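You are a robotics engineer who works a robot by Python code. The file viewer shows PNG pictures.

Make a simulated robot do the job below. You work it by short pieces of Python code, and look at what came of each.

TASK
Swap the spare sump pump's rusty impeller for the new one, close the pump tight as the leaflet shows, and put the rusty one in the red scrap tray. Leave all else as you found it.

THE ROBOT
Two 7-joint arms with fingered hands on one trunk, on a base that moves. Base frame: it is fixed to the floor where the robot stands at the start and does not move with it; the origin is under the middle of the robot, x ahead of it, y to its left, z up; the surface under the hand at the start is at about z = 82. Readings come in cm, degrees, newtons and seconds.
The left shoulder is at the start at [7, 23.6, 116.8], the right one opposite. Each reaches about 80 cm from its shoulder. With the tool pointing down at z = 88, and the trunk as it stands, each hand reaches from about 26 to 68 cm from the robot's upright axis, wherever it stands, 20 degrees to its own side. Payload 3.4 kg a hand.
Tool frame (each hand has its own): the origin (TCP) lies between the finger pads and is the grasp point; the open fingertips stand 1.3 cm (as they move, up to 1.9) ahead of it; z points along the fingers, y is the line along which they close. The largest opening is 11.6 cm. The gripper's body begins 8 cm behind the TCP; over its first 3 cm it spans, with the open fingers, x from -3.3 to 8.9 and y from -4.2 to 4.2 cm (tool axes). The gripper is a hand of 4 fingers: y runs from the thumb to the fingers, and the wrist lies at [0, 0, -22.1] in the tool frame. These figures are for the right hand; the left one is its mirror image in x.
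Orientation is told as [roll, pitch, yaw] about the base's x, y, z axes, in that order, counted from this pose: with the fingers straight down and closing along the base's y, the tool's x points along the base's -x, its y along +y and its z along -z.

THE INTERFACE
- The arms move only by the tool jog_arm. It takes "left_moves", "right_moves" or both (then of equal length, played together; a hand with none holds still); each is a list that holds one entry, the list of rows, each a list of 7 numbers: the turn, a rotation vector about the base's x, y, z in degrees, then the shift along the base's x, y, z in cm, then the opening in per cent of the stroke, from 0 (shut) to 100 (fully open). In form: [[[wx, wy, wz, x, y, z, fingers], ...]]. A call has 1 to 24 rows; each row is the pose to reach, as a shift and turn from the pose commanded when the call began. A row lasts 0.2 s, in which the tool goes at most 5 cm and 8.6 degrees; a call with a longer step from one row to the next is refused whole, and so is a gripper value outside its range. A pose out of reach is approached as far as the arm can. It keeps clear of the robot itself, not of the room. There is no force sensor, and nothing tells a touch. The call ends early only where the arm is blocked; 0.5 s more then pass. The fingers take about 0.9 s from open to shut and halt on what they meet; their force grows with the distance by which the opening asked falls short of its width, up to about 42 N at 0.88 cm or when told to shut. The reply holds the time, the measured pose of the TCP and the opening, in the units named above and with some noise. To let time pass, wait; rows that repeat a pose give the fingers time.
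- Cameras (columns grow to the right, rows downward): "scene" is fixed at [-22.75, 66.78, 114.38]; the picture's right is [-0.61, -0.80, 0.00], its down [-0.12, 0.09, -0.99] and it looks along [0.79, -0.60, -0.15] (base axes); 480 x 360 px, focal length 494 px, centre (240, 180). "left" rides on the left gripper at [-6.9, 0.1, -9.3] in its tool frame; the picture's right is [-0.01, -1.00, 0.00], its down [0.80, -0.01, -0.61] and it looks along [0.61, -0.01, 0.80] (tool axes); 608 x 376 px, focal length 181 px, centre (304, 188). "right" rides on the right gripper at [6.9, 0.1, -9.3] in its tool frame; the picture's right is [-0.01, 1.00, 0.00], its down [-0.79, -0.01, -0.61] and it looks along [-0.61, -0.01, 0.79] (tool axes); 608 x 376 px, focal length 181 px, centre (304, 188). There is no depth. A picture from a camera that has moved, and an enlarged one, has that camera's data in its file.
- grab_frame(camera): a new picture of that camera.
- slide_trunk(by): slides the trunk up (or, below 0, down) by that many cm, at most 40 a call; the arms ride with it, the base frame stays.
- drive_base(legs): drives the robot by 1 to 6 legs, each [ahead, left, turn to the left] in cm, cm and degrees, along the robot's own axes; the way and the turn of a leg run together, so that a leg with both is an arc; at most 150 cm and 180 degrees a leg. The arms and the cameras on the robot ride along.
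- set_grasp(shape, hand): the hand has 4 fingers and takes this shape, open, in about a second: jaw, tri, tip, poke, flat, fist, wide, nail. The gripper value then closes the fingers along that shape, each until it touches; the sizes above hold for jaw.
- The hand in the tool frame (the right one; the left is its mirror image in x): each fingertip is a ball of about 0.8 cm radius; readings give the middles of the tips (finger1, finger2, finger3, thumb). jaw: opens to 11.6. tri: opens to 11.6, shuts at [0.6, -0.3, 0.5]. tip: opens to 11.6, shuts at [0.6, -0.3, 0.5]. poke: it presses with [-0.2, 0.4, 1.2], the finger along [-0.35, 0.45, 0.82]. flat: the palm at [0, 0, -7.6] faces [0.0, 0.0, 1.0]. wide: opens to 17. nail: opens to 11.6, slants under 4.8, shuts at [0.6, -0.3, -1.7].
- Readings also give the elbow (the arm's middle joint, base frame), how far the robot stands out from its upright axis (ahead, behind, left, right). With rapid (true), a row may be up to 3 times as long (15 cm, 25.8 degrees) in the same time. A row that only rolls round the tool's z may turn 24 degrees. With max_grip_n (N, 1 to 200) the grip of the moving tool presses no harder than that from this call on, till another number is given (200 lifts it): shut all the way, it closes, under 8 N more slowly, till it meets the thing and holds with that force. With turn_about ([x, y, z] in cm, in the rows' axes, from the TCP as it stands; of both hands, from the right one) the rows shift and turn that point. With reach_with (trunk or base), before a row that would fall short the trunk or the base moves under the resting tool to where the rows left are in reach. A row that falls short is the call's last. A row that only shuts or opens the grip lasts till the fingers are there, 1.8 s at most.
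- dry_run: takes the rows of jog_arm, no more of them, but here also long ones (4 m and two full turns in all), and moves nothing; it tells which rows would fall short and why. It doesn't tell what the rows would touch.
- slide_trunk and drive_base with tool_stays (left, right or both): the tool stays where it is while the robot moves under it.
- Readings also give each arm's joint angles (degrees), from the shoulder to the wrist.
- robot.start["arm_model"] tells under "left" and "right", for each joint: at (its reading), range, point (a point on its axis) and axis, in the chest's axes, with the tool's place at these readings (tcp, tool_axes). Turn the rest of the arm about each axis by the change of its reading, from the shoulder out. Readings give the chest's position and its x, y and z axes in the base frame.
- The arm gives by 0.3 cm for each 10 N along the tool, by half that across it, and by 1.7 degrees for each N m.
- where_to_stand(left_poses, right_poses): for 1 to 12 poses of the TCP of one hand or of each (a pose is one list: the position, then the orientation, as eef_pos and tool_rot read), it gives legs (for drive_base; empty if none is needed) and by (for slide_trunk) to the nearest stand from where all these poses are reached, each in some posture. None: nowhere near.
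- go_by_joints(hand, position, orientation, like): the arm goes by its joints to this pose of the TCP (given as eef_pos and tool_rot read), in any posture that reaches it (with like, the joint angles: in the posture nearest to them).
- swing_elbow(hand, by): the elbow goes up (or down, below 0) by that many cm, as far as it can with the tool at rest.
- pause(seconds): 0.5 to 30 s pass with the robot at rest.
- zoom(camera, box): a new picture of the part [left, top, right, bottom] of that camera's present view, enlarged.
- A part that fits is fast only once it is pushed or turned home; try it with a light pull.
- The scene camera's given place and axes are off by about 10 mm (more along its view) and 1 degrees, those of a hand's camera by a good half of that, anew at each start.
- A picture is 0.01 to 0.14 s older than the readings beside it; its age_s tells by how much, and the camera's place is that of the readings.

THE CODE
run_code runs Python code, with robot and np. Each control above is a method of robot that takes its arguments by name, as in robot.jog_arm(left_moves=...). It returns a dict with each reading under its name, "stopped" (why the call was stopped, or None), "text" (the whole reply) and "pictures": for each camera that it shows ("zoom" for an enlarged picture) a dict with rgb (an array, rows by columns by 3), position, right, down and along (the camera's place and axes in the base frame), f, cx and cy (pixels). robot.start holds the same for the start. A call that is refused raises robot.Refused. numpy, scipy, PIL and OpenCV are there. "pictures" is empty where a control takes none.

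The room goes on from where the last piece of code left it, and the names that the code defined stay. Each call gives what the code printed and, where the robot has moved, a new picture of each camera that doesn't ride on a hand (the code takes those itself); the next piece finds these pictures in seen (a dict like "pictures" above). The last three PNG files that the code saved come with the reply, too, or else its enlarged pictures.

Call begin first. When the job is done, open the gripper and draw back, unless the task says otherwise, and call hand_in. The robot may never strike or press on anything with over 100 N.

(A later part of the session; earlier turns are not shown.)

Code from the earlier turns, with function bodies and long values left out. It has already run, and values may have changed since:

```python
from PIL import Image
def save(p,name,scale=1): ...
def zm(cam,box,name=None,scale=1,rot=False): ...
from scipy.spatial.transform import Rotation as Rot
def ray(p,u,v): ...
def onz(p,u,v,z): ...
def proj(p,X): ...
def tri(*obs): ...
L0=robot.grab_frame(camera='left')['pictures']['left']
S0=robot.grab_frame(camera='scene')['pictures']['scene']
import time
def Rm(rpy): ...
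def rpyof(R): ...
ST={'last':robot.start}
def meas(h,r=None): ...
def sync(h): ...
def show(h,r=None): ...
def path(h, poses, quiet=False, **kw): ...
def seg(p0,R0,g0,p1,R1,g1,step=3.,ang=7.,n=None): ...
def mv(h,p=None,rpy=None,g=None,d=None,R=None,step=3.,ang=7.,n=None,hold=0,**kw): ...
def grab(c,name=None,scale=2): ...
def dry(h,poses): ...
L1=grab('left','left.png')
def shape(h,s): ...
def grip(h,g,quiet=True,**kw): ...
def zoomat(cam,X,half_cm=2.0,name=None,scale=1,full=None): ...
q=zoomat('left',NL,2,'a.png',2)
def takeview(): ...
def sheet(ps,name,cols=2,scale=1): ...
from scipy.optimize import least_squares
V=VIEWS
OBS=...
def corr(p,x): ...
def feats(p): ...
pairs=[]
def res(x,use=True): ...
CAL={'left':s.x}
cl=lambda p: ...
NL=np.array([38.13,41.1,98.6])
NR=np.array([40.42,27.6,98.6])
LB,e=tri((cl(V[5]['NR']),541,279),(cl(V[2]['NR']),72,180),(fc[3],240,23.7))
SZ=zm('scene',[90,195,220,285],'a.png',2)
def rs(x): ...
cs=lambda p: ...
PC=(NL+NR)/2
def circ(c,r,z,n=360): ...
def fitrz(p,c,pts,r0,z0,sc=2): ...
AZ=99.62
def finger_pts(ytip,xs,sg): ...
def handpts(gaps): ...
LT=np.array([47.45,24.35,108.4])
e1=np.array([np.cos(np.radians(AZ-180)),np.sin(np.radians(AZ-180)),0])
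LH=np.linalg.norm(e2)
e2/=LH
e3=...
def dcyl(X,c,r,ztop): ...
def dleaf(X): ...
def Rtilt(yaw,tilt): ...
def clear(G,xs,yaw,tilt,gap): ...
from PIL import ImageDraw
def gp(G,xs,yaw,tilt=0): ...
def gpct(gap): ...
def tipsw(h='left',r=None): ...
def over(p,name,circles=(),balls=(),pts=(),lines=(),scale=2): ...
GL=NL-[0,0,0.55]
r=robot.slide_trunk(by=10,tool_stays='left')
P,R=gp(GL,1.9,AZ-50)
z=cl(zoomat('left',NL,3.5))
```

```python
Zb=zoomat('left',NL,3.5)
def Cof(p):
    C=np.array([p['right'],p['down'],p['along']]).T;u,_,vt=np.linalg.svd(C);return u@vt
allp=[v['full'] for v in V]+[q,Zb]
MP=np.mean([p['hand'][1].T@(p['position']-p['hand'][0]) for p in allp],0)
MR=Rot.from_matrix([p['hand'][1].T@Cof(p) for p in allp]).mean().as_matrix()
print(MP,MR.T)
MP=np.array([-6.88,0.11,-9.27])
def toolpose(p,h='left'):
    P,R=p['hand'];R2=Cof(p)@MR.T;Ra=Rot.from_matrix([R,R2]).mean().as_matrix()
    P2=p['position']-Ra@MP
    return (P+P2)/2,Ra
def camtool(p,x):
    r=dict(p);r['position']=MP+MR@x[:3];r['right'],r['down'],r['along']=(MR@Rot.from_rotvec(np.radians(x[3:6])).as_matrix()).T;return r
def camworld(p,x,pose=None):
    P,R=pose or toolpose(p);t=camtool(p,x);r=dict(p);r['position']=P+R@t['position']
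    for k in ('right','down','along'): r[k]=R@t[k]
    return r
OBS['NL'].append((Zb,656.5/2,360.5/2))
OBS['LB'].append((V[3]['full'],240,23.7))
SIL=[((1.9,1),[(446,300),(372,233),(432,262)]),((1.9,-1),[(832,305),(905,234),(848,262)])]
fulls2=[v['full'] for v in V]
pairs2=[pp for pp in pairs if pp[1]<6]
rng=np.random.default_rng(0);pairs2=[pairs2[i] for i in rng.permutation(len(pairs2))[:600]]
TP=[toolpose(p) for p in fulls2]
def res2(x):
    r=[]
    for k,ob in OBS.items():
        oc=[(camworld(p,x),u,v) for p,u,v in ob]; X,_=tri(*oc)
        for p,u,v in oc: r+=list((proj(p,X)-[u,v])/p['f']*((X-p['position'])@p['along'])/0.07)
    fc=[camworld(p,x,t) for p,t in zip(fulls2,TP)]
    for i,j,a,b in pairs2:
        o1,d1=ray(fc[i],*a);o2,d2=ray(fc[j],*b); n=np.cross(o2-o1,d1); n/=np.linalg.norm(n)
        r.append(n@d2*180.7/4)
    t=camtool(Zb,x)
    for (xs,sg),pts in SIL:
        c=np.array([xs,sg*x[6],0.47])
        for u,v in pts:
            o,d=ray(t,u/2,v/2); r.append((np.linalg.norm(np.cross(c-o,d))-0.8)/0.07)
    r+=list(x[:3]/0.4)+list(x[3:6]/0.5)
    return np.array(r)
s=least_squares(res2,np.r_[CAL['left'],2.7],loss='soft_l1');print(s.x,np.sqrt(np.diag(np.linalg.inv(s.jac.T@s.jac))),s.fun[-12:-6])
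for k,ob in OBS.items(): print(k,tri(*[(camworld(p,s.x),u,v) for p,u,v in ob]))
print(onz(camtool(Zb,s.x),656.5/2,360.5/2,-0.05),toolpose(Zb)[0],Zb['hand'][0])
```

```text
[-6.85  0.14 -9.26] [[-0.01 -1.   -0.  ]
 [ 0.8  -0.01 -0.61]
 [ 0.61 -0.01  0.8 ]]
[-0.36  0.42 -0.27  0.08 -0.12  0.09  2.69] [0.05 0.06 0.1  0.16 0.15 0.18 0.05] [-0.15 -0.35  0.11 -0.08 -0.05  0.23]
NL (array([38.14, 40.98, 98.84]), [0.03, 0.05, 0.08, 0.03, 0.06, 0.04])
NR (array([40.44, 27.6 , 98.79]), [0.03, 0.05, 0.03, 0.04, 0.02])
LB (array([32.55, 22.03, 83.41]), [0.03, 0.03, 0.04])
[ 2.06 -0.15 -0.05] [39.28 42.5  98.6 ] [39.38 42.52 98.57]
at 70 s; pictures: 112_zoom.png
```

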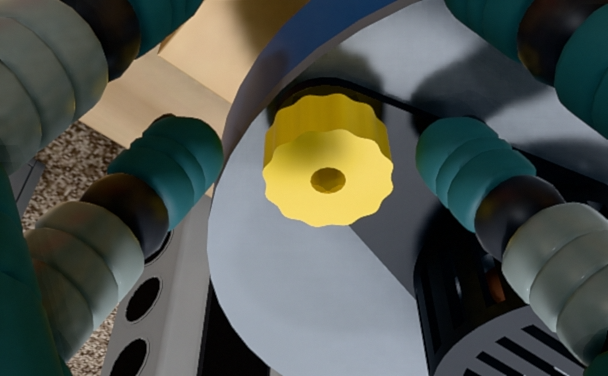

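```python
XL=s.x[:6].copy()
cw=lambda p,pose=None: camworld(p,XL,pose)
ct=lambda p: camtool(p,XL)
NL=np.array([38.14,40.98,98.8]);NR=np.array([40.44,27.6,98.8]);PC=(NL+NR)/2;AZ=np.degrees(np.arctan2(*(NL-NR)[[1,0]]));print(AZ)
GL=NL-[0,0,0.55]
P,R=gp(GL,1.9,AZ-50); mv('left',P,R=R,hold=1)
def ztool(X,half=3.0,name=None):
    p=dict(grab('left'));p['hand']=meas('left');P,R=toolpose(p)
    t=ct(p);uv=proj(t,X);dist=(np.array(X)-t['position'])@t['along']
    hh=max(half*p['f']/dist,376/12);hw=hh*608/376
    u=min(max(uv[0],hw),608-hw); v=min(max(uv[1],hh),376-hh)
    z=dict(robot.zoom(camera='left',box=[float(u-hw),float(v-hh),float(u+hw),float(v+hh)])['pictures']['zoom']);z['hand']=p['hand']
    if name: save(z,name,2)
    return z
z0=ztool([1.9,0,0],2.5)
r=grip('left',gpct(1.5),max_grip_n=30); show('left'); print(r['left_fingertips'])
z1=ztool([1.9,0,0],2.5)
def arc(G,xs,y0,y1,g,tilt=0,dz=0,stepd=8):
    n=max(1,int(np.ceil(abs(y1-y0)/stepd)))
    return [(*gp(np.array(G)+[0,0,dz*k/n],xs,y0+(y1-y0)*k/n,tilt),g) for k in range(1,n+1)]
r=path('left',arc(GL,1.9,AZ-50,AZ-35,gpct(1.5),stepd=4)); print(r['left_fingertips'])
z2=ztool([1.9,0,0],2.5)
sheet([over(ct(z),None,[([1.9,0],1.27,-0.05)],pts=[[1.9,0,-0.05]],scale=1) for z in (z0,z1,z2)],'a.png')
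```

```text
99.75372472567645
left t 70.6 pos [39.39, 42.31, 98.82] rot [0.0, 0.1, 49.8] gap 3.56 q [-28.7, 93.6, 16.6, 110.8, -91.4, 77.5, -17.7] stop None
left t 72.1 pos [39.39, 42.31, 98.8] rot [0.2, 0.1, 50.0] gap 1.68 q [-28.7, 93.5, 16.6, 110.9, -91.6, 77.6, -17.6] stop None
[[-1.92, 0.42, -0.09], [1.9, 1.68, 0.42], [1.96, -1.74, 0.44], [-1.92, -0.8, 0.14]]
left t 73.6 pos [38.82, 42.58, 98.77] rot [0.0, 0.0, 64.8] gap 1.54 q [-26.8, 90.3, 16.5, 111.7, -93.9, 80.2, -3.1] stop None
[[-1.85, 1.47, 0.43], [1.91, 1.79, 0.67], [1.86, -1.83, 0.48], [-1.91, -1.58, 0.5]]
at 74 s; pictures: scene, a.png
```

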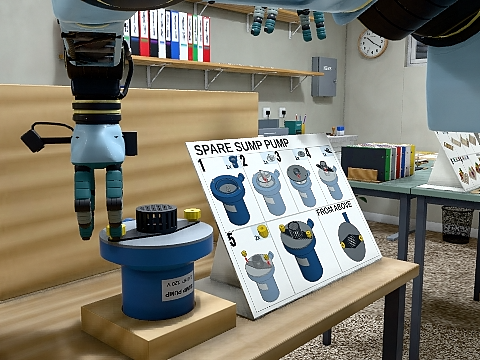

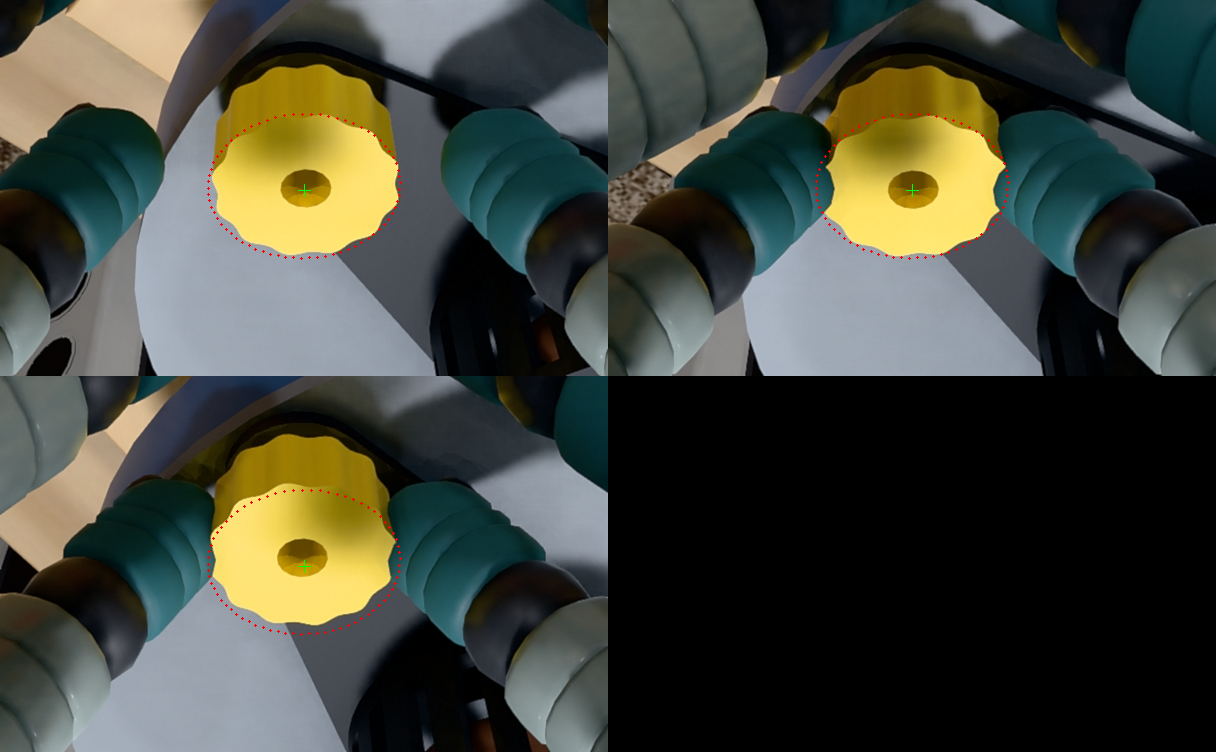

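```python
from scipy import ndimage as ndi
def sample(p,X):
    uv=proj(p,X.reshape(-1,3))-0.5;im=np.asarray(p['rgb']).astype(float)
    return np.stack([ndi.map_coordinates(im[...,c],[uv[:,1],uv[:,0]],order=1,mode='nearest') for c in range(3)],-1).reshape(X.shape[:-1]+(3,))
def rect(p,c,half,n=400):
    # top view in world frame: up = +x, left = +y
    s=np.linspace(half,-half,n);X=np.zeros((n,n,3));X[...,0]=c[0]+s[:,None];X[...,1]=c[1]+s[None,:];X[...,2]=c[2]
    return sample(p,X).astype('uint8')
def nutfit(p,c):
    # p: world camera; c: guess for top centre. returns centre on that plane, radius, lobe phase (deg mod 30)
    c=np.array(c,float)
    im=rect(p,c,0.8,160).astype(float);g=im[...,0]+im[...,1]-1.0*im[...,2]
    g=ndi.gaussian_filter(g,1.0);gx=ndi.sobel(g,0);gy=ndi.sobel(g,1)
    t=np.linspace(0,2*np.pi,72,endpoint=False);best=(-1e9,)
    for i in range(40,121,1):
        jj=np.arange(40,121)[:,None]
        a=np.round(i+33*np.cos(t)).astype(int)[None,:]+0*jj;b=np.round(jj+33*np.sin(t)).astype(int)
        sc=np.clip(gx[a,b]*np.cos(t)+gy[a,b]*np.sin(t),-60,120).mean(1);k=sc.argmax()
        if sc[k]>best[0]: best=(sc[k],i,jj[k,0])
    c=c+[0.8-best[1]*1.6/159,0.8-best[2]*1.6/159,0]
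    a0=np.arctan2(*(c-p['position'])[[1,0]]);A=a0+np.radians(np.arange(-60,60,1.));rr=np.linspace(0.9,1.55,66)
    X=c+np.stack([np.cos(A)[:,None]*rr,np.sin(A)[:,None]*rr,0*A[:,None]*rr],-1);S=sample(p,X)
    yel=(S[...,0]-S[...,2])/(S[...,0]+20);gr=-np.gradient(ndi.gaussian_filter1d(yel,1.2,axis=1),axis=1);re=rr[gr.argmax(1)]
    M=np.c_[np.ones(len(A)),np.cos(12*A),np.sin(12*A),np.sin(A-a0)];w=np.ones(len(A))
    for _ in range(5):
        k=np.linalg.lstsq(M*w[:,None],re*w,rcond=None)[0];w=1/np.maximum(abs(re-M@k),0.015)**.5
    return c,round(k[0],3),round(np.degrees(np.arctan2(k[2],k[1]))/12%30,1),round(np.hypot(k[1],k[2]),3)
for z in (z0,z1,z2): print(nutfit(cw(z),NL))
sheet([rect(cw(z),NL,2) for z in (z0,z1,z2)],'a.png',3)
```

```text
(array([38.1 , 40.96, 98.8 ]), np.float64(1.235), np.float64(9.6), np.float64(0.038))
(array([38.09, 40.96, 98.8 ]), np.float64(1.234), np.float64(9.4), np.float64(0.037))
(array([38.02, 41.04, 98.8 ]), np.float64(1.237), np.float64(16.4), np.float64(0.037))
at 74 s; pictures: a.png
```

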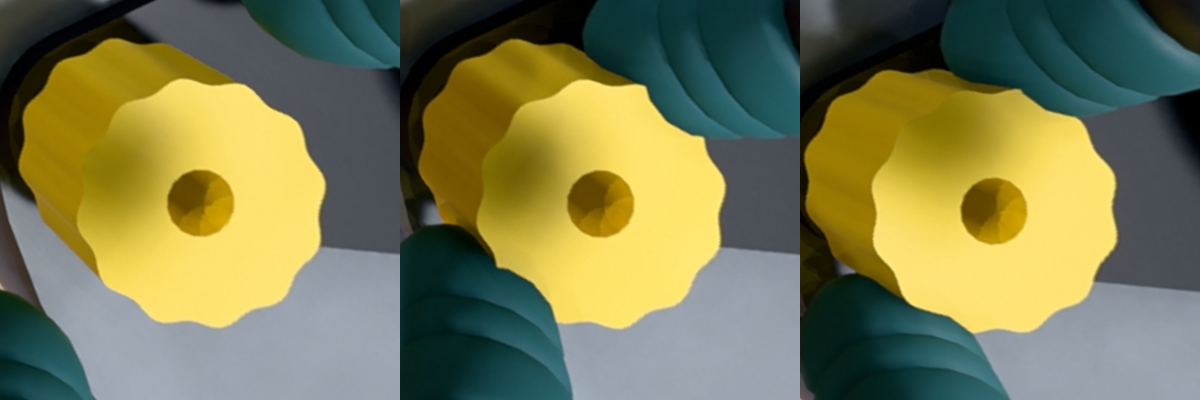

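```python
zs=[]
for a,b in [(-35,-23),(-23,-11),(-11,9),(9,50)]:
    r=path('left',arc(GL,1.9,AZ+a,AZ+b,gpct(1.5),stepd=6),quiet=True)
    z=ztool([1.9,0,0],2.5);zs.append(z);print(b,r['left_tool_rot'],r['left_fingertips'],nutfit(cw(z),NL))
sheet([over(ct(z),None,[([1.9,0],1.27,-0.05)],pts=[[1.9,0,-0.05]],scale=1) for z in zs],'a.png')
```

```text
-23 [0.1, 0.0, 76.7] [[-1.85, 1.47, 0.43], [1.89, 1.79, 0.53], [1.86, -1.83, 0.48], [-1.91, -1.58, 0.5]] (array([38.11, 40.97, 98.8 ]), np.float64(1.25), np.float64(28.6), np.float64(0.036))
-11 [0.1, 0.2, 88.8] [[-1.85, 1.47, 0.43], [1.87, 1.63, 0.54], [1.86, -1.83, 0.48], [-1.91, -1.58, 0.5]] (array([38.15, 41.18, 98.8 ]), np.float64(1.239), np.float64(11.1), np.float64(0.038))
9 [0.0, 0.1, 108.9] [[-1.85, 1.47, 0.43], [1.87, 1.63, 0.54], [1.86, -1.83, 0.48], [-1.91, -1.58, 0.5]] (array([38.12, 41.08, 98.8 ]), np.float64(1.25), np.float64(1.8), np.float64(0.036))
50 [0.0, 0.0, 149.9] [[-1.85, 1.47, 0.43], [1.87, 1.63, 0.54], [1.94, -1.69, 0.52], [-1.91, -1.58, 0.5]] (array([37.8 , 41.04, 98.8 ]), np.float64(1.396), np.float64(19.3), np.float64(0.014))
at 80 s; pictures: scene, a.png
```

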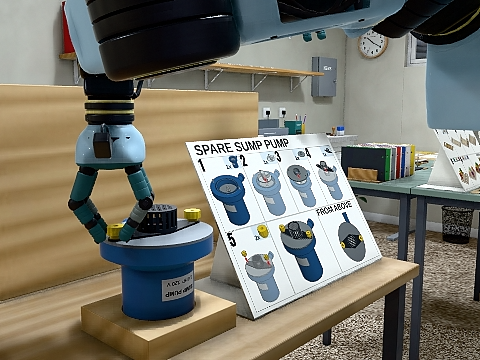

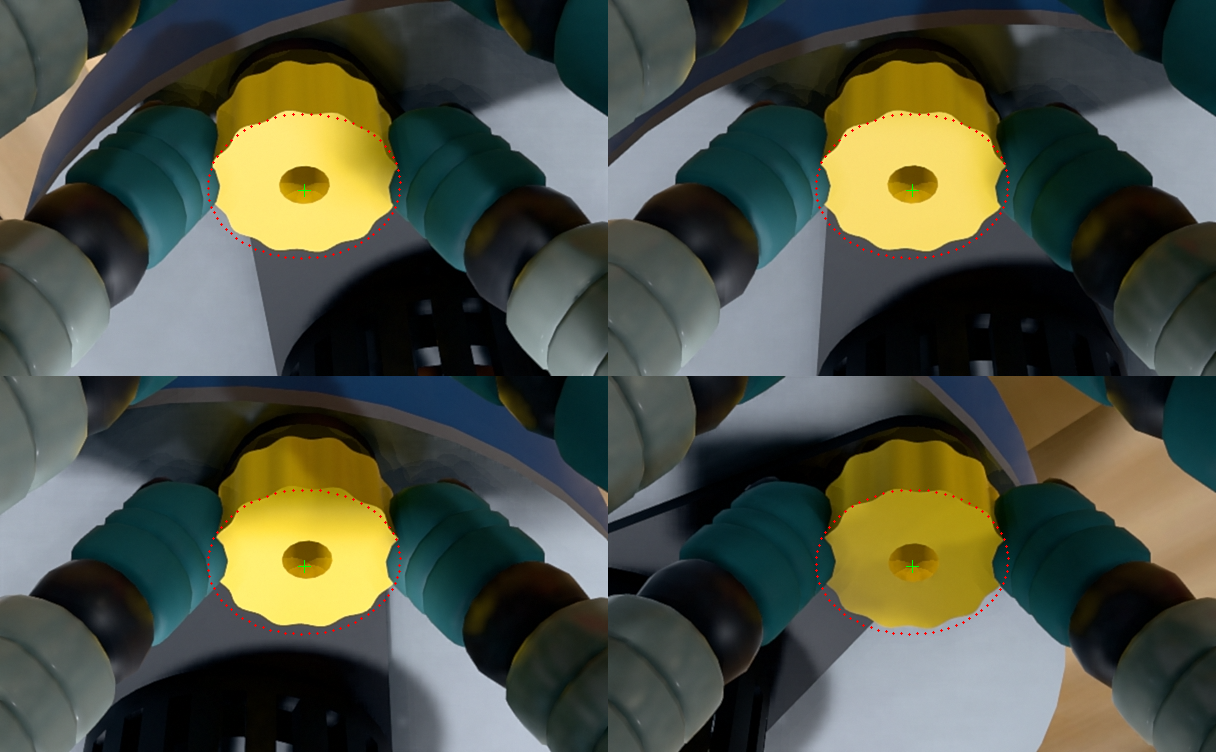

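```python
def sbox(X,half=30):
    uv=proj(cs(S0),X); return [float(round(uv[0]-40)),float(round(uv[1]-30)),float(round(uv[0]+40)),float(round(uv[1]+30))]
BL=sbox(NL);BR=sbox(NR)
def sview(box): return cs(robot.zoom(camera='scene',box=box)['pictures']['zoom'])
GO=gpct(3.7)
grip('left',GO)
path('left',arc(GL,1.9,AZ+50,AZ-50,GO))
s1=sview(BL);s1r=sview(BR)
sheet([over(s1,None,[(NL,1.27,98.6),(NL,0.87,96.96)],scale=2)],'a.png',1)
z=ztool([1.9,0,0],2.5);print(nutfit(cw(z),NL))
```

```text
left t 84.7 pos [39.27, 42.36, 98.63] rot [-0.1, 0.3, 50.1] gap 3.7 q [-24.9, 93.1, 13.4, 111.0, -91.3, 78.0, -17.9] stop None
(array([38.15, 41.05, 98.8 ]), np.float64(1.222), np.float64(13.0), np.float64(0.037))
at 85 s; pictures: scene, a.png
```

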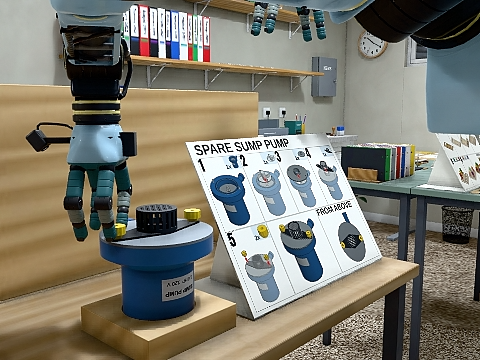

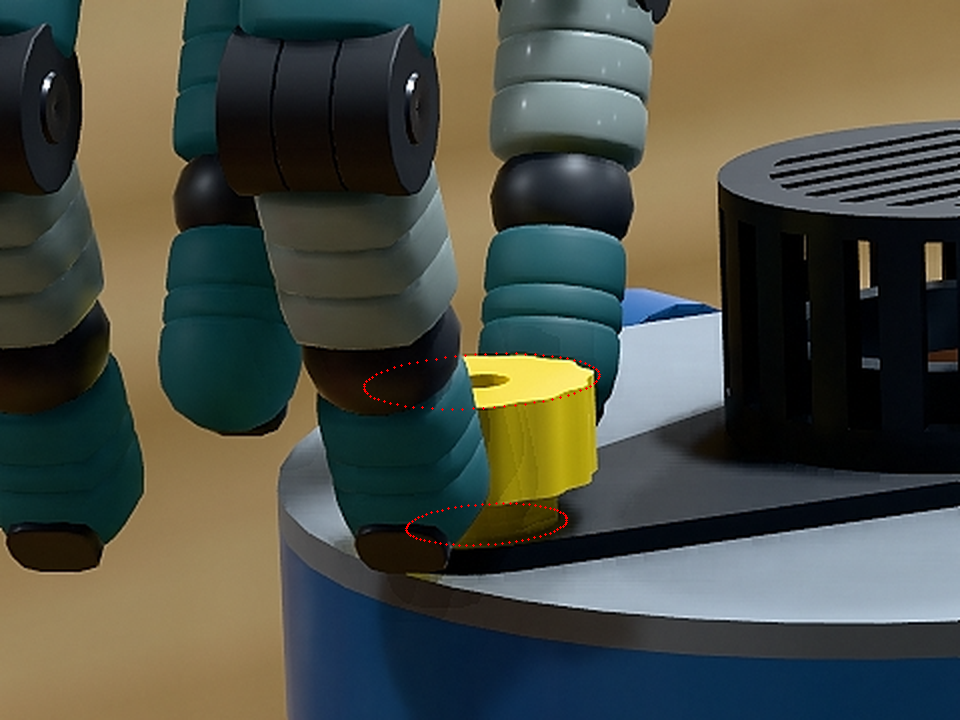

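```python
s=least_squares(rs,np.zeros(6));CAL['scene']=s.x;print(s.x,s.fun[:8])
def ymask(p):
    im=np.asarray(p['rgb']).astype(float); return (im[...,0]-im[...,2]>0.62*im[...,0])&(im[...,1]>0.74*im[...,0])&(im[...,0]>90)
def nutz(p,N,lo=0.1,hi=0.8):
    # height of nut top from the upper outline, in the scene zoom p (calibrated)
    m=ndi.binary_opening(ymask(p),np.ones((3,3)));c=proj(p,N);ppc=p['f']/((N-p['position'])@p['along']);out=[]
    for dx in np.linspace(lo,hi,12):
        u=int(c[0]+dx*ppc);col=np.where(m[:,u])[0]
        if not len(col): continue
        E=proj(p,circ(N,1.25,N[2],400));E=E[abs(E[:,0]-(u+.5))<1.0];v0=E[:,1].min()
        out.append(N[2]+(v0-col[0])/ppc/0.97)
    return round(float(np.median(out)),3) if out else None
print('L',nutz(cs(SZ),NL),'R',nutz(cs(SZ),NR),'now',nutz(sview(BL),NL),nutz(sview(BR),NR))
GC=gpct(1.5)
TURN={'L':93.}
def stroke(G,xs,y0,y1,tilt=0,dz=0,back=True,force=30):
    grip('left',GC,max_grip_n=force)
    r=path('left',arc(G,xs,y0,y1,GC,tilt,dz),quiet=True);ft=r['left_fingertips']
    if r['stopped']: raise RuntimeError('stopped')
    if back:
        grip('left',GO)
        r=path('left',arc(np.array(G)+[0,0,dz],xs,y1,y0,GO,tilt),quiet=True)
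        if r['stopped']: raise RuntimeError('stopped')
    return ft
for i in range(3):
    ft=stroke(GL,1.9,AZ-50,AZ+50);TURN['L']+=100
    s1=sview(BL);z=ztool([1.9,0,0],2.5);print(TURN,ft,nutz(s1,NL),nutfit(cw(z),NL))
save(s1,'a.png',2)
```

```text
[ 0.36 -0.42 -0.01  0.11 -0.14 -0.14] [ 0.21 -0.01 -0.3  -0.21  0.47  0.89 -0.17  0.43]
L 98.739 R 98.298 now 98.758 98.338
{'L': 193.0} [[-1.91, 1.56, 0.51], [1.91, 1.82, 0.5], [1.91, -1.82, 0.52], [-1.84, -1.6, 0.41]] 98.78 (array([38.09, 41.05, 98.8 ]), np.float64(1.23), np.float64(13.2), np.float64(0.038))
{'L': 293.0} [[-1.86, 0.28, -0.08], [1.95, 1.69, 0.35], [1.94, -1.74, 0.4], [-1.93, -0.7, -0.05]] 98.816 (array([38.18, 41.06, 98.8 ]), np.float64(1.229), np.float64(18.4), np.float64(0.038))
{'L': 393.0} [[-1.91, 1.49, 0.47], [1.89, 1.72, 0.56], [1.85, -1.8, 0.49], [-1.89, -1.46, 0.48]] 98.839 (array([38.02, 41.08, 98.8 ]), np.float64(1.242), np.float64(18.8), np.float64(0.038))
at 113 s; pictures: scene, a.png
```

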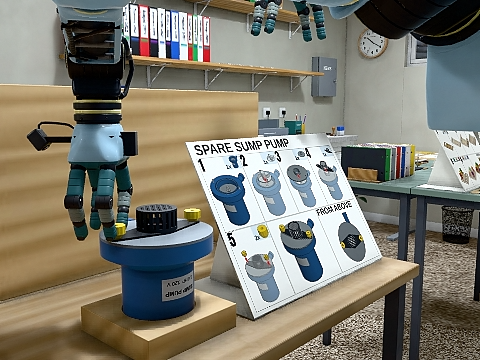

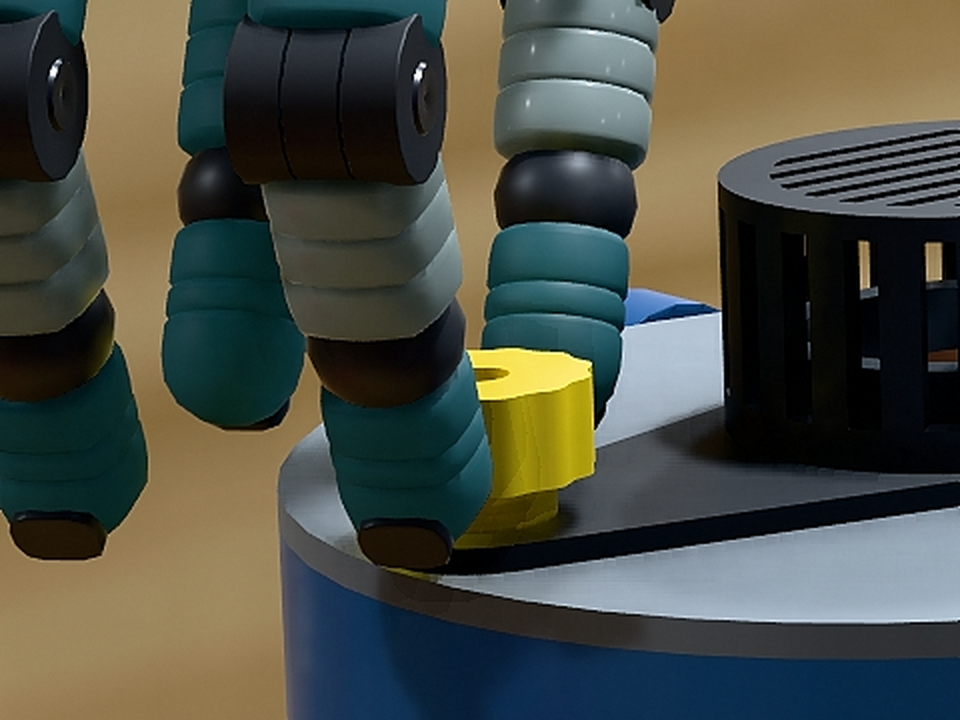

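```python
print('stud top R',tri((cw(V[1]['NR']),329.5,173.5),(cw(V[3]['NR']),323,171.5),(cw(V[5]['NR']),327,174),(cw(V[0]['NR']),321.5,173)))
print('stud top L',[(z,onz(cw(q),324.5,194.5,z)-onz(cw(q),325.5,203,98.8)) for z in (97.6,97.8,98.0)])
def stroke(G,xs,y0,y1,tilt=0,dz=0,back=True,force=30,stepd=8.4,go=None):
    go=go or GO;G=np.array(G,float)
    a=gp(G,xs,y0,tilt);b=gp(G+[0,0,dz],xs,y1,tilt)
    ps=[(*a,GC)]*2+arc(G,xs,y0,y1,GC,tilt,dz,stepd)+[(*b,GC)]
    r=path('left',ps,quiet=True,max_grip_n=force);ft=r['left_fingertips']
    if r['stopped']: raise RuntimeError('stopped')
    if back:
        r=path('left',[(*b,go)]*2+arc(G+[0,0,dz],xs,y1,y0,go,tilt,0,stepd),quiet=True)
        if r['stopped']: raise RuntimeError('stopped')
    return ft,r['t']
t0=time.time()
zl=98.839
for i in range(6):
    G=NL+[0,0,-0.55+(zl-98.74)]
    ft,t=stroke(G,1.9,AZ-50,AZ+50,dz=0.027);TURN['L']+=95
    s1=sview(BL);z=ztool([1.9,0,0],2.5);zl=nutz(s1,NL);print(t,TURN,ft[1:3],zl,nutfit(cw(z),[*NL[:2],zl+0.06]))
save(s1,'a.png',2);print(time.time()-t0)
```

```text
stud top R (array([40.44, 27.59, 98.  ]), [0.04, 0.02, 0.02, 0.02])
stud top L [(97.6, array([-0.08,  0.04, -1.2 ])), (97.8, array([-0.05,  0.03, -1.  ])), (98.0, array([-0.01,  0.01, -0.8 ]))]
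120.4 {'L': 488.0} [[1.89, 1.82, 0.68], [1.82, -1.89, 0.58]] 98.869 (array([38.13, 41.07, 98.93]), np.float64(1.226), np.float64(13.5), np.float64(0.038))
128.8 {'L': 583.0} [[1.92, 1.64, 0.43], [1.91, -1.73, 0.44]] 98.89 (array([38.05, 40.92, 98.95]), np.float64(1.242), np.float64(18.8), np.float64(0.039))
141.2 {'L': 678.0} [[1.9, 1.69, 0.43], [1.9, -1.63, 0.44]] 98.914 (array([38.19, 41.09, 98.97]), np.float64(1.232), np.float64(21.0), np.float64(0.038))
149.5 {'L': 773.0} [[1.87, 1.85, 0.57], [1.86, -1.85, 0.61]] 98.92 (array([38.1 , 41.07, 98.98]), np.float64(1.23), np.float64(15.2), np.float64(0.037))
157.9 {'L': 868.0} [[1.89, 1.74, 0.4], [1.86, -1.79, 0.34]] 98.96 (array([38.  , 40.99, 99.02]), np.float64(1.242), np.float64(19.5), np.float64(0.039))
166.3 {'L': 963.0} [[1.88, 1.75, 0.52], [1.94, -1.81, 0.42]] 98.983 (array([38.04, 40.94, 99.04]), np.float64(1.236), np.float64(15.3), np.float64(0.037))
97.67607021331787
at 166 s; pictures: scene, a.png
```

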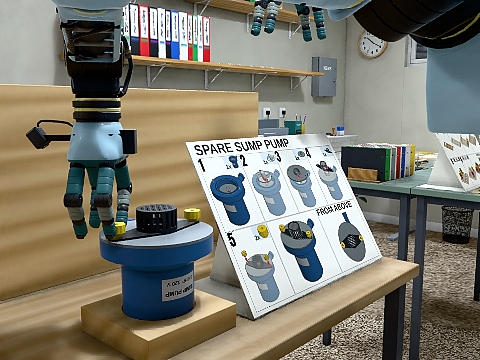

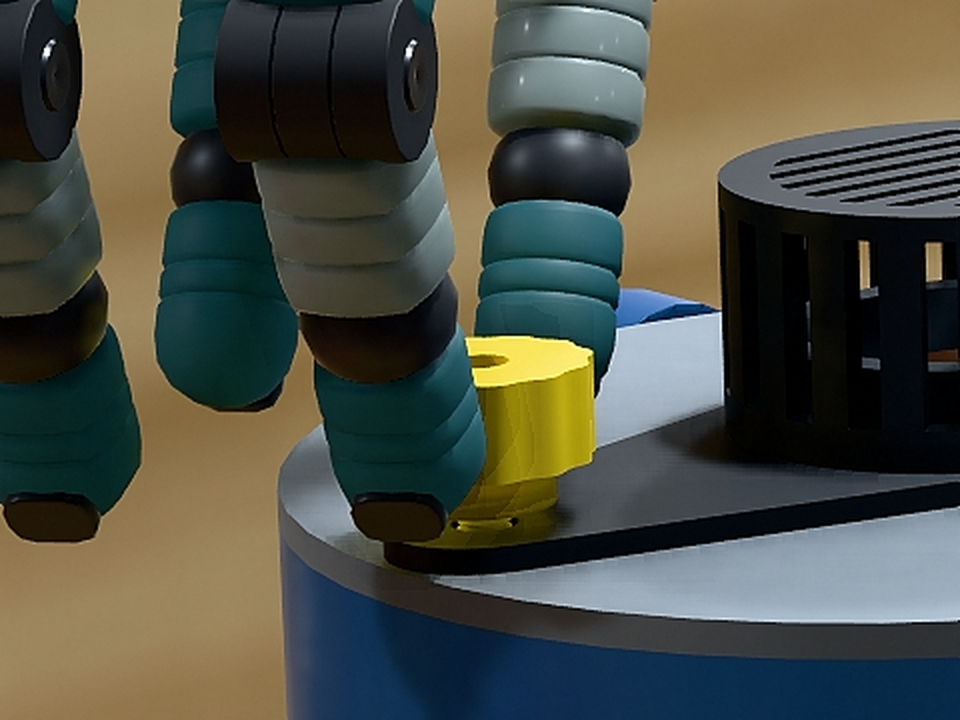

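```python
def unscrew_step(key,N,box,xs,y0,y1,zl,z00,tilt=0,pull=True,go=None):
    go=go or GO
    G=N+[0,0,-0.6+(zl-z00)];dz=(y1-y0)/3600
    ft,t=stroke(G,xs,y0,y1,tilt,dz=dz,back=False);TURN[key]+=(y1-y0)*0.92
    G=G+[0,0,dz];zp=None
    if pull:
        path('left',[(*gp(G+[0,0,0.25],xs,y1,tilt),GC)]*2,quiet=True)
        sp=sview(box);zp=nutz(sp,N,-0.3,0.4)
        if zp is None or zp>zl+dz+0.12:
            print('free?',zl,zp);save(sp,'a.png',2);return None
    b=gp(G,xs,y1,tilt)
    r=path('left',[(*b,GC)]+[(*b,go)]*2+arc(G,xs,y1,y0,go,tilt,0,8.4),quiet=True)
    s1=sview(box);z2=nutz(s1,N);print(r['t'],TURN,ft[1:3],zp,z2);save(s1,'a.png',2)
    return z2
for i in range(7):
    z2=unscrew_step('L',NL,BL,1.9,AZ-50,AZ+50,zl,98.74)
    if z2 is None: break
    zl=z2
```

```text
176.0 {'L': np.float64(1055.0)} [[1.92, 1.72, 0.49], [1.89, -1.79, 0.49]] 99.052 99.005
185.7 {'L': np.float64(1147.0)} [[1.9, 1.65, 0.46], [1.9, -1.81, 0.49]] 99.075 99.029
194.7 {'L': np.float64(1239.0)} [[1.91, 1.72, 0.5], [1.86, -1.76, 0.48]] 99.102 99.052
204.4 {'L': np.float64(1331.0)} [[1.91, 1.78, 0.5], [1.87, -1.83, 0.56]] 99.104 99.074
214.1 {'L': np.float64(1423.0)} [[1.93, 1.72, 0.42], [1.96, -1.82, 0.52]] 99.164 99.098
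223.7 {'L': np.float64(1515.0)} [[1.86, 1.7, 0.48], [1.9, -1.75, 0.48]] 99.155 99.12
free? 99.12 99.418
at 229 s; pictures: scene, a.png
```

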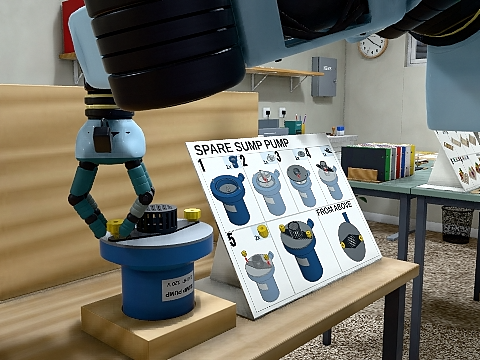

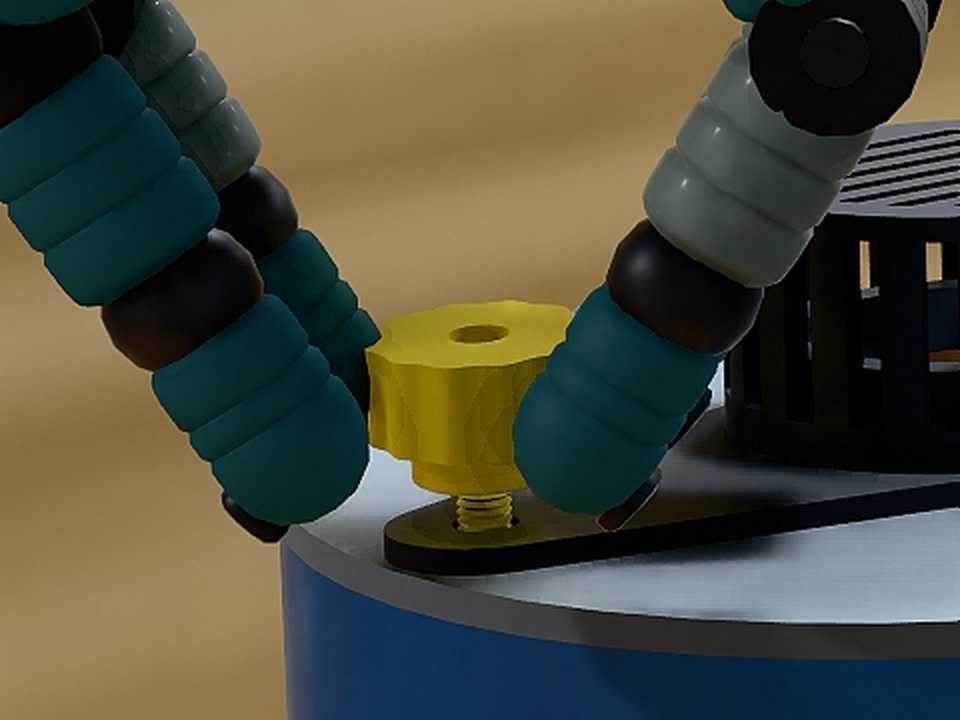

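```python
ea=np.array([np.cos(np.radians(AZ-90)),np.sin(np.radians(AZ-90)),0]);eb=np.array([-ea[1],ea[0],0])
def W(a,b,z): return np.array([PC[0],PC[1],z])+a*ea+b*eb
mv('left',d=[0,0,1.5],step=0.5,quiet=True); mv('left',d=[0,0,4],step=1.5)
z=ztool([1.9,0,0],2.5); a1=over(ct(z),None,[([1.9,0],1.27,-0.05)],pts=[[1.9,0,-0.05]],scale=1)
sL=sview(BL); save(sL,'b.png',2)
SP1=W(-7,28,82)
P,R=gp(SP1+[0,0,22],1.9,AZ);mv('left',P,R=R)
P,R=gp(SP1+[0,0,5],1.9,AZ);print(dry('left',[(P,R),(P-[0,0,4],R)])['text']);mv('left',P,R=R)
z=ztool([1.9,0,0],2.5); a2=over(ct(z),None,[([1.9,0],1.27,-0.05)],pts=[[1.9,0,-0.05]],scale=1)
f=grab('left');sheet([a1,a2,f],'a.png')
print(ST['last']['left_elbow'],ST['last']['chest position'])
```

```text
left t 231.9 pos [36.4, 41.96, 104.81] rot [0.2, -0.1, 149.8] gap 1.55 q [-17.9, 75.1, 26.2, 119.0, -99.0, 103.4, 82.1] stop None
left t 234.4 pos [27.19, 62.52, 104.44] rot [0.1, 0.1, 99.8] gap 1.55 q [-44.9, 63.0, 65.1, 94.0, -108.3, 107.2, -11.7] stop None
every row is in reach
left fingertips at the last pose, as now bent (base frame): [[25.5, 64.2, 83.1], [25.9, 60.4, 83.0], [29.3, 61.0, 83.0], [28.4, 64.7, 83.1]]
left t 236.3 pos [27.2, 62.53, 87.6] rot [0.1, 0.1, 99.8] gap 1.59 q [-42.5, 61.1, 36.8, 83.9, -110.1, 79.0, -13.0] stop None
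[0.63, 48.53, 116.56] [0.15, 0.21, 126.81]
at 236 s; pictures: scene, b.png, a.png
```

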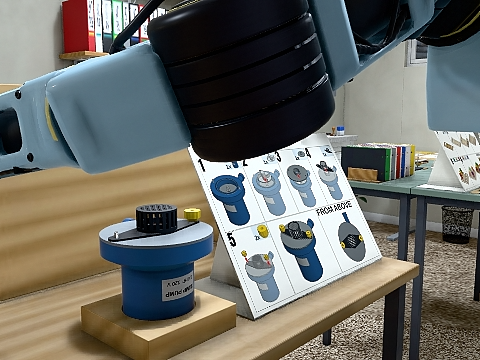

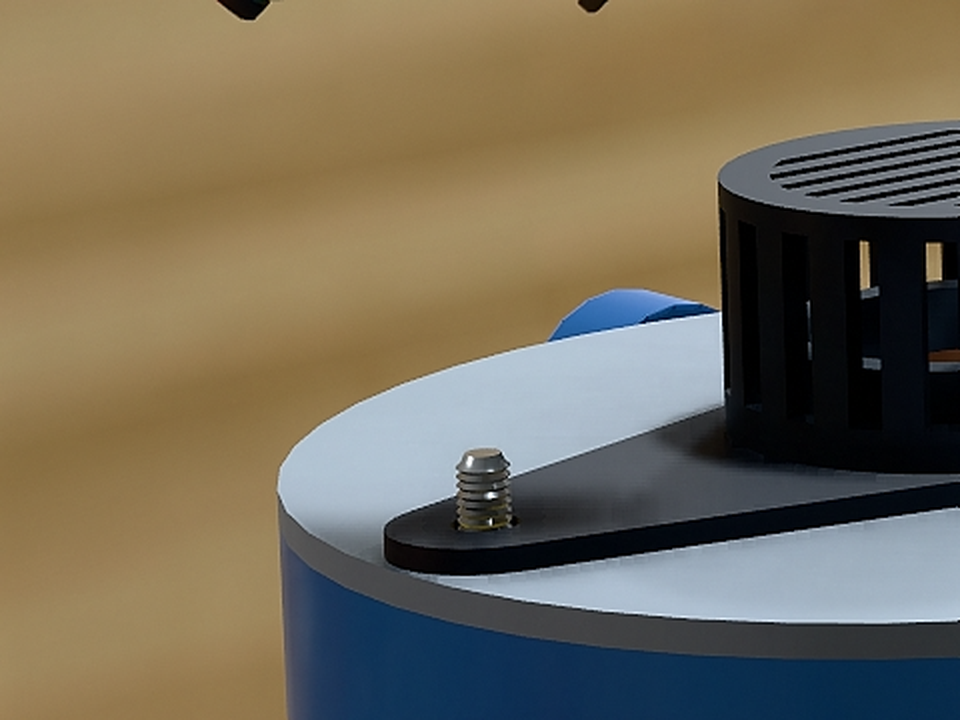

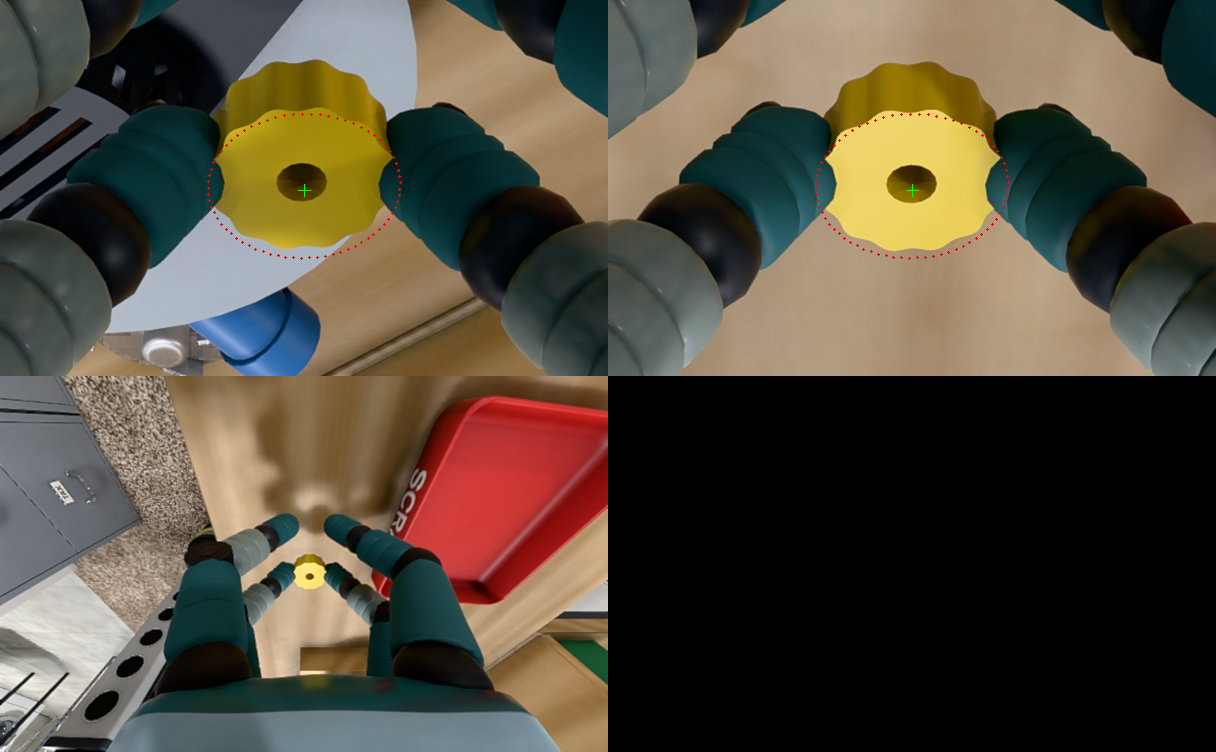

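```python
def wgrab():
    p=dict(grab('left'));p['hand']=meas('left');return p
def wzoom(box,name=None,scale=2):
    z=dict(robot.zoom(camera='left',box=[float(b) for b in box])['pictures']['zoom']);z['hand']=meas('left')
    if name: save(z,name,scale)
    return z
zb=wzoom([275,250,385,318],'a.png')
L0['hand']=meas('left',robot.start);L1['hand']=(np.array([46.06,47.74,122.09]),Rm([-0.2,-37.9,0.4]))
print(tri((cw(L0),318.5,118),(cw(L1),330,247.5)))
sb=sview([60,290,180,360+0]);save(sb,'b.png',2)
```

```text
(array([30.61, 41.27, 87.43]), [0.04, 0.04])
at 236 s; pictures: a.png, b.png
```

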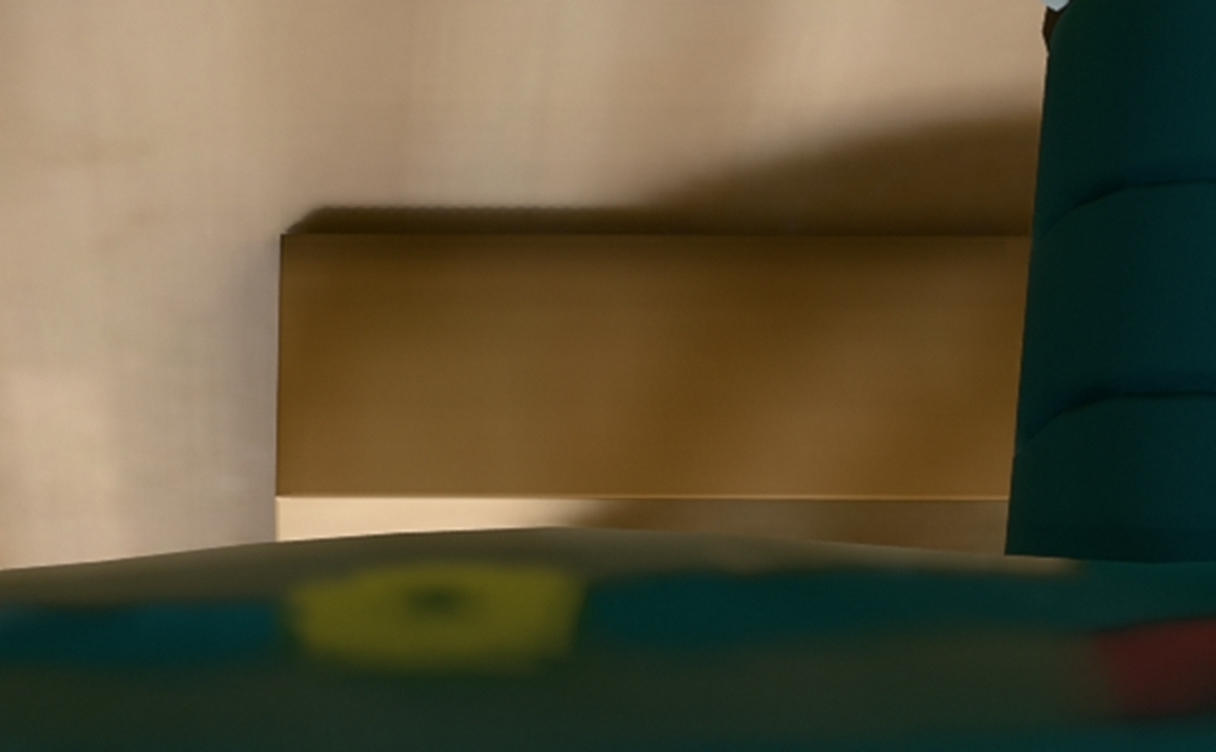

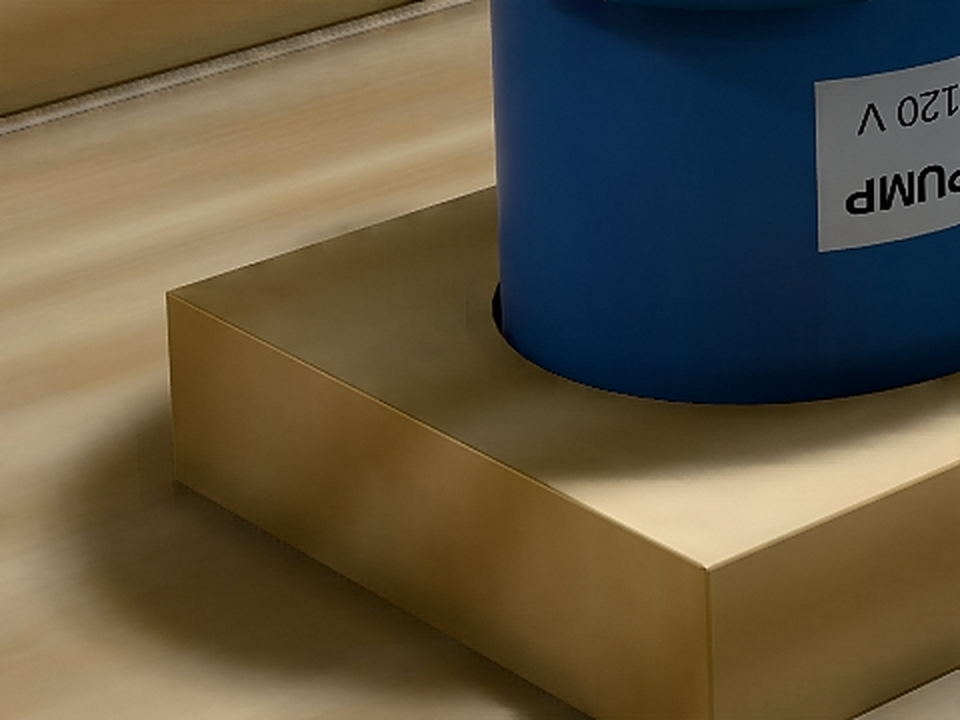

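```python
T,e=tri((cw(L0),318.5,118),(cw(L1),330,247.5),(cw(zb),138,248),(sb,353.5,285));print(T,e)
o,d=ray(cw(zb),140.5,117.3);k=((T-o)[:2]@d[:2])/(d[:2]@d[:2]);print('bottom',o+k*d)
T2,e=tri((cw(L0),308,15),(cw(L1),320,189),(sb,83.5,146.5));print(T2,e)
o,d=ray(sb,87.5,240);k=((T2-o)[:2]@d[:2])/(d[:2]@d[:2]);print('bottom',o+k*d)
print((T-PC)@ea,(T-PC)@eb,(T2-PC)@ea,(T2-PC)@eb)
```

```text
[30.02 40.93 85.72] [0.22, 0.11, 0.09, 0.27]
bottom [29.99 40.93 82.25]
[45.67 43.67 85.61] [0.05, 0.12, 0.08]
bottom [45.65 43.62 82.  ]
-8.016090801209288 8.114119219581445 7.873345542049089 8.165916957285042
at 236 s; pictures: none, as the robot has not moved
```

```python
P,R=gp(SP1+[0,0,2],1.9,AZ);mv('left',P,R=R,step=1.5,quiet=True)
P,R=gp(SP1+[0,0,1.1],1.9,AZ);mv('left',P,R=R,step=0.3,hold=1)
za=ztool([1.9,0,0],2.5)
grip('left',GO);zb_=ztool([1.9,0,0],2.5)
print(nutfit(cw(za),SP1+[0,0,1.7]),nutfit(cw(zb_),SP1+[0,0,1.7]))
mv('left',d=[0,0,4],step=1);zc=ztool([1.9,0,4],2.5);print(nutfit(cw(zc),SP1+[0,0,1.7]))
sheet([over(ct(z),None,[([1.9,0],1.27,-0.05)],pts=[[1.9,0,-0.05]],scale=1) for z in (za,zb_,zc)],'a.png')
```

```text
left t 239.3 pos [27.29, 62.51, 83.74] rot [0.1, 0.1, 99.9] gap 1.56 q [-37.2, 61.7, 26.8, 78.6, -109.9, 72.9, -13.9] stop None
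(array([27.58, 60.74, 83.7 ]), np.float64(1.235), np.float64(26.6), np.float64(0.038)) (array([27.71, 60.47, 83.7 ]), np.float64(1.283), np.float64(27.2), np.float64(0.039))
left t 242.1 pos [27.19, 62.49, 87.62] rot [0.0, 0.1, 99.9] gap 3.66 q [-43.0, 61.4, 37.0, 84.0, -109.7, 78.7, -13.0] stop None
(array([27.71, 60.74, 83.7 ]), np.float64(1.228), np.float64(24.6), np.float64(0.037))
at 242 s; pictures: scene, a.png
```

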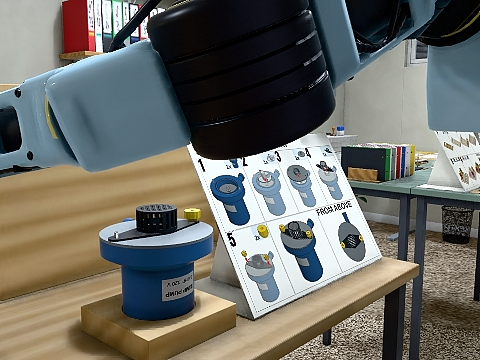

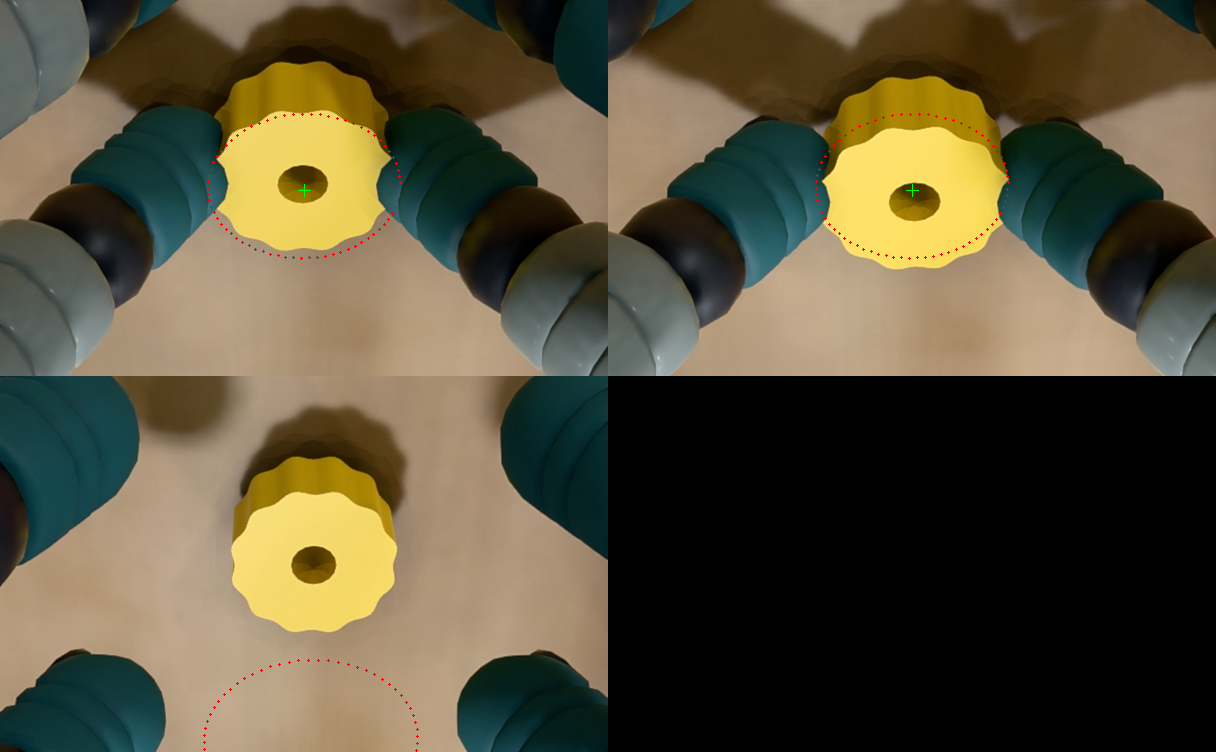

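```python
NUT1=np.array([27.7,60.74,83.7])
mv('left',d=[0,0,20],step=4,quiet=True)
mv('left',[38,36,112],[0,0,AZ],step=4,quiet=True)
mv('left',[41,30,111],[0,10,AZ],hold=1)
E1=wgrab();save(E1,'a.png',2)
mv('left',[44,28,112.5],[0,-5,AZ+70],hold=1)
E2=wgrab();save(E2,'b.png',2)
```

```text
left t 247.3 pos [40.85, 30.0, 111.02] rot [0.1, 9.9, 99.8] gap 3.7 q [-46.9, 102.7, 54.5, 117.2, -72.4, 84.9, 46.8] stop None
left t 250.4 pos [43.88, 28.03, 112.47] rot [0.1, -5.1, 169.9] gap 3.7 q [-46.8, 123.9, 51.2, 105.7, -66.1, 87.7, 120.1] stop None
at 250 s; pictures: scene, a.png, b.png
```

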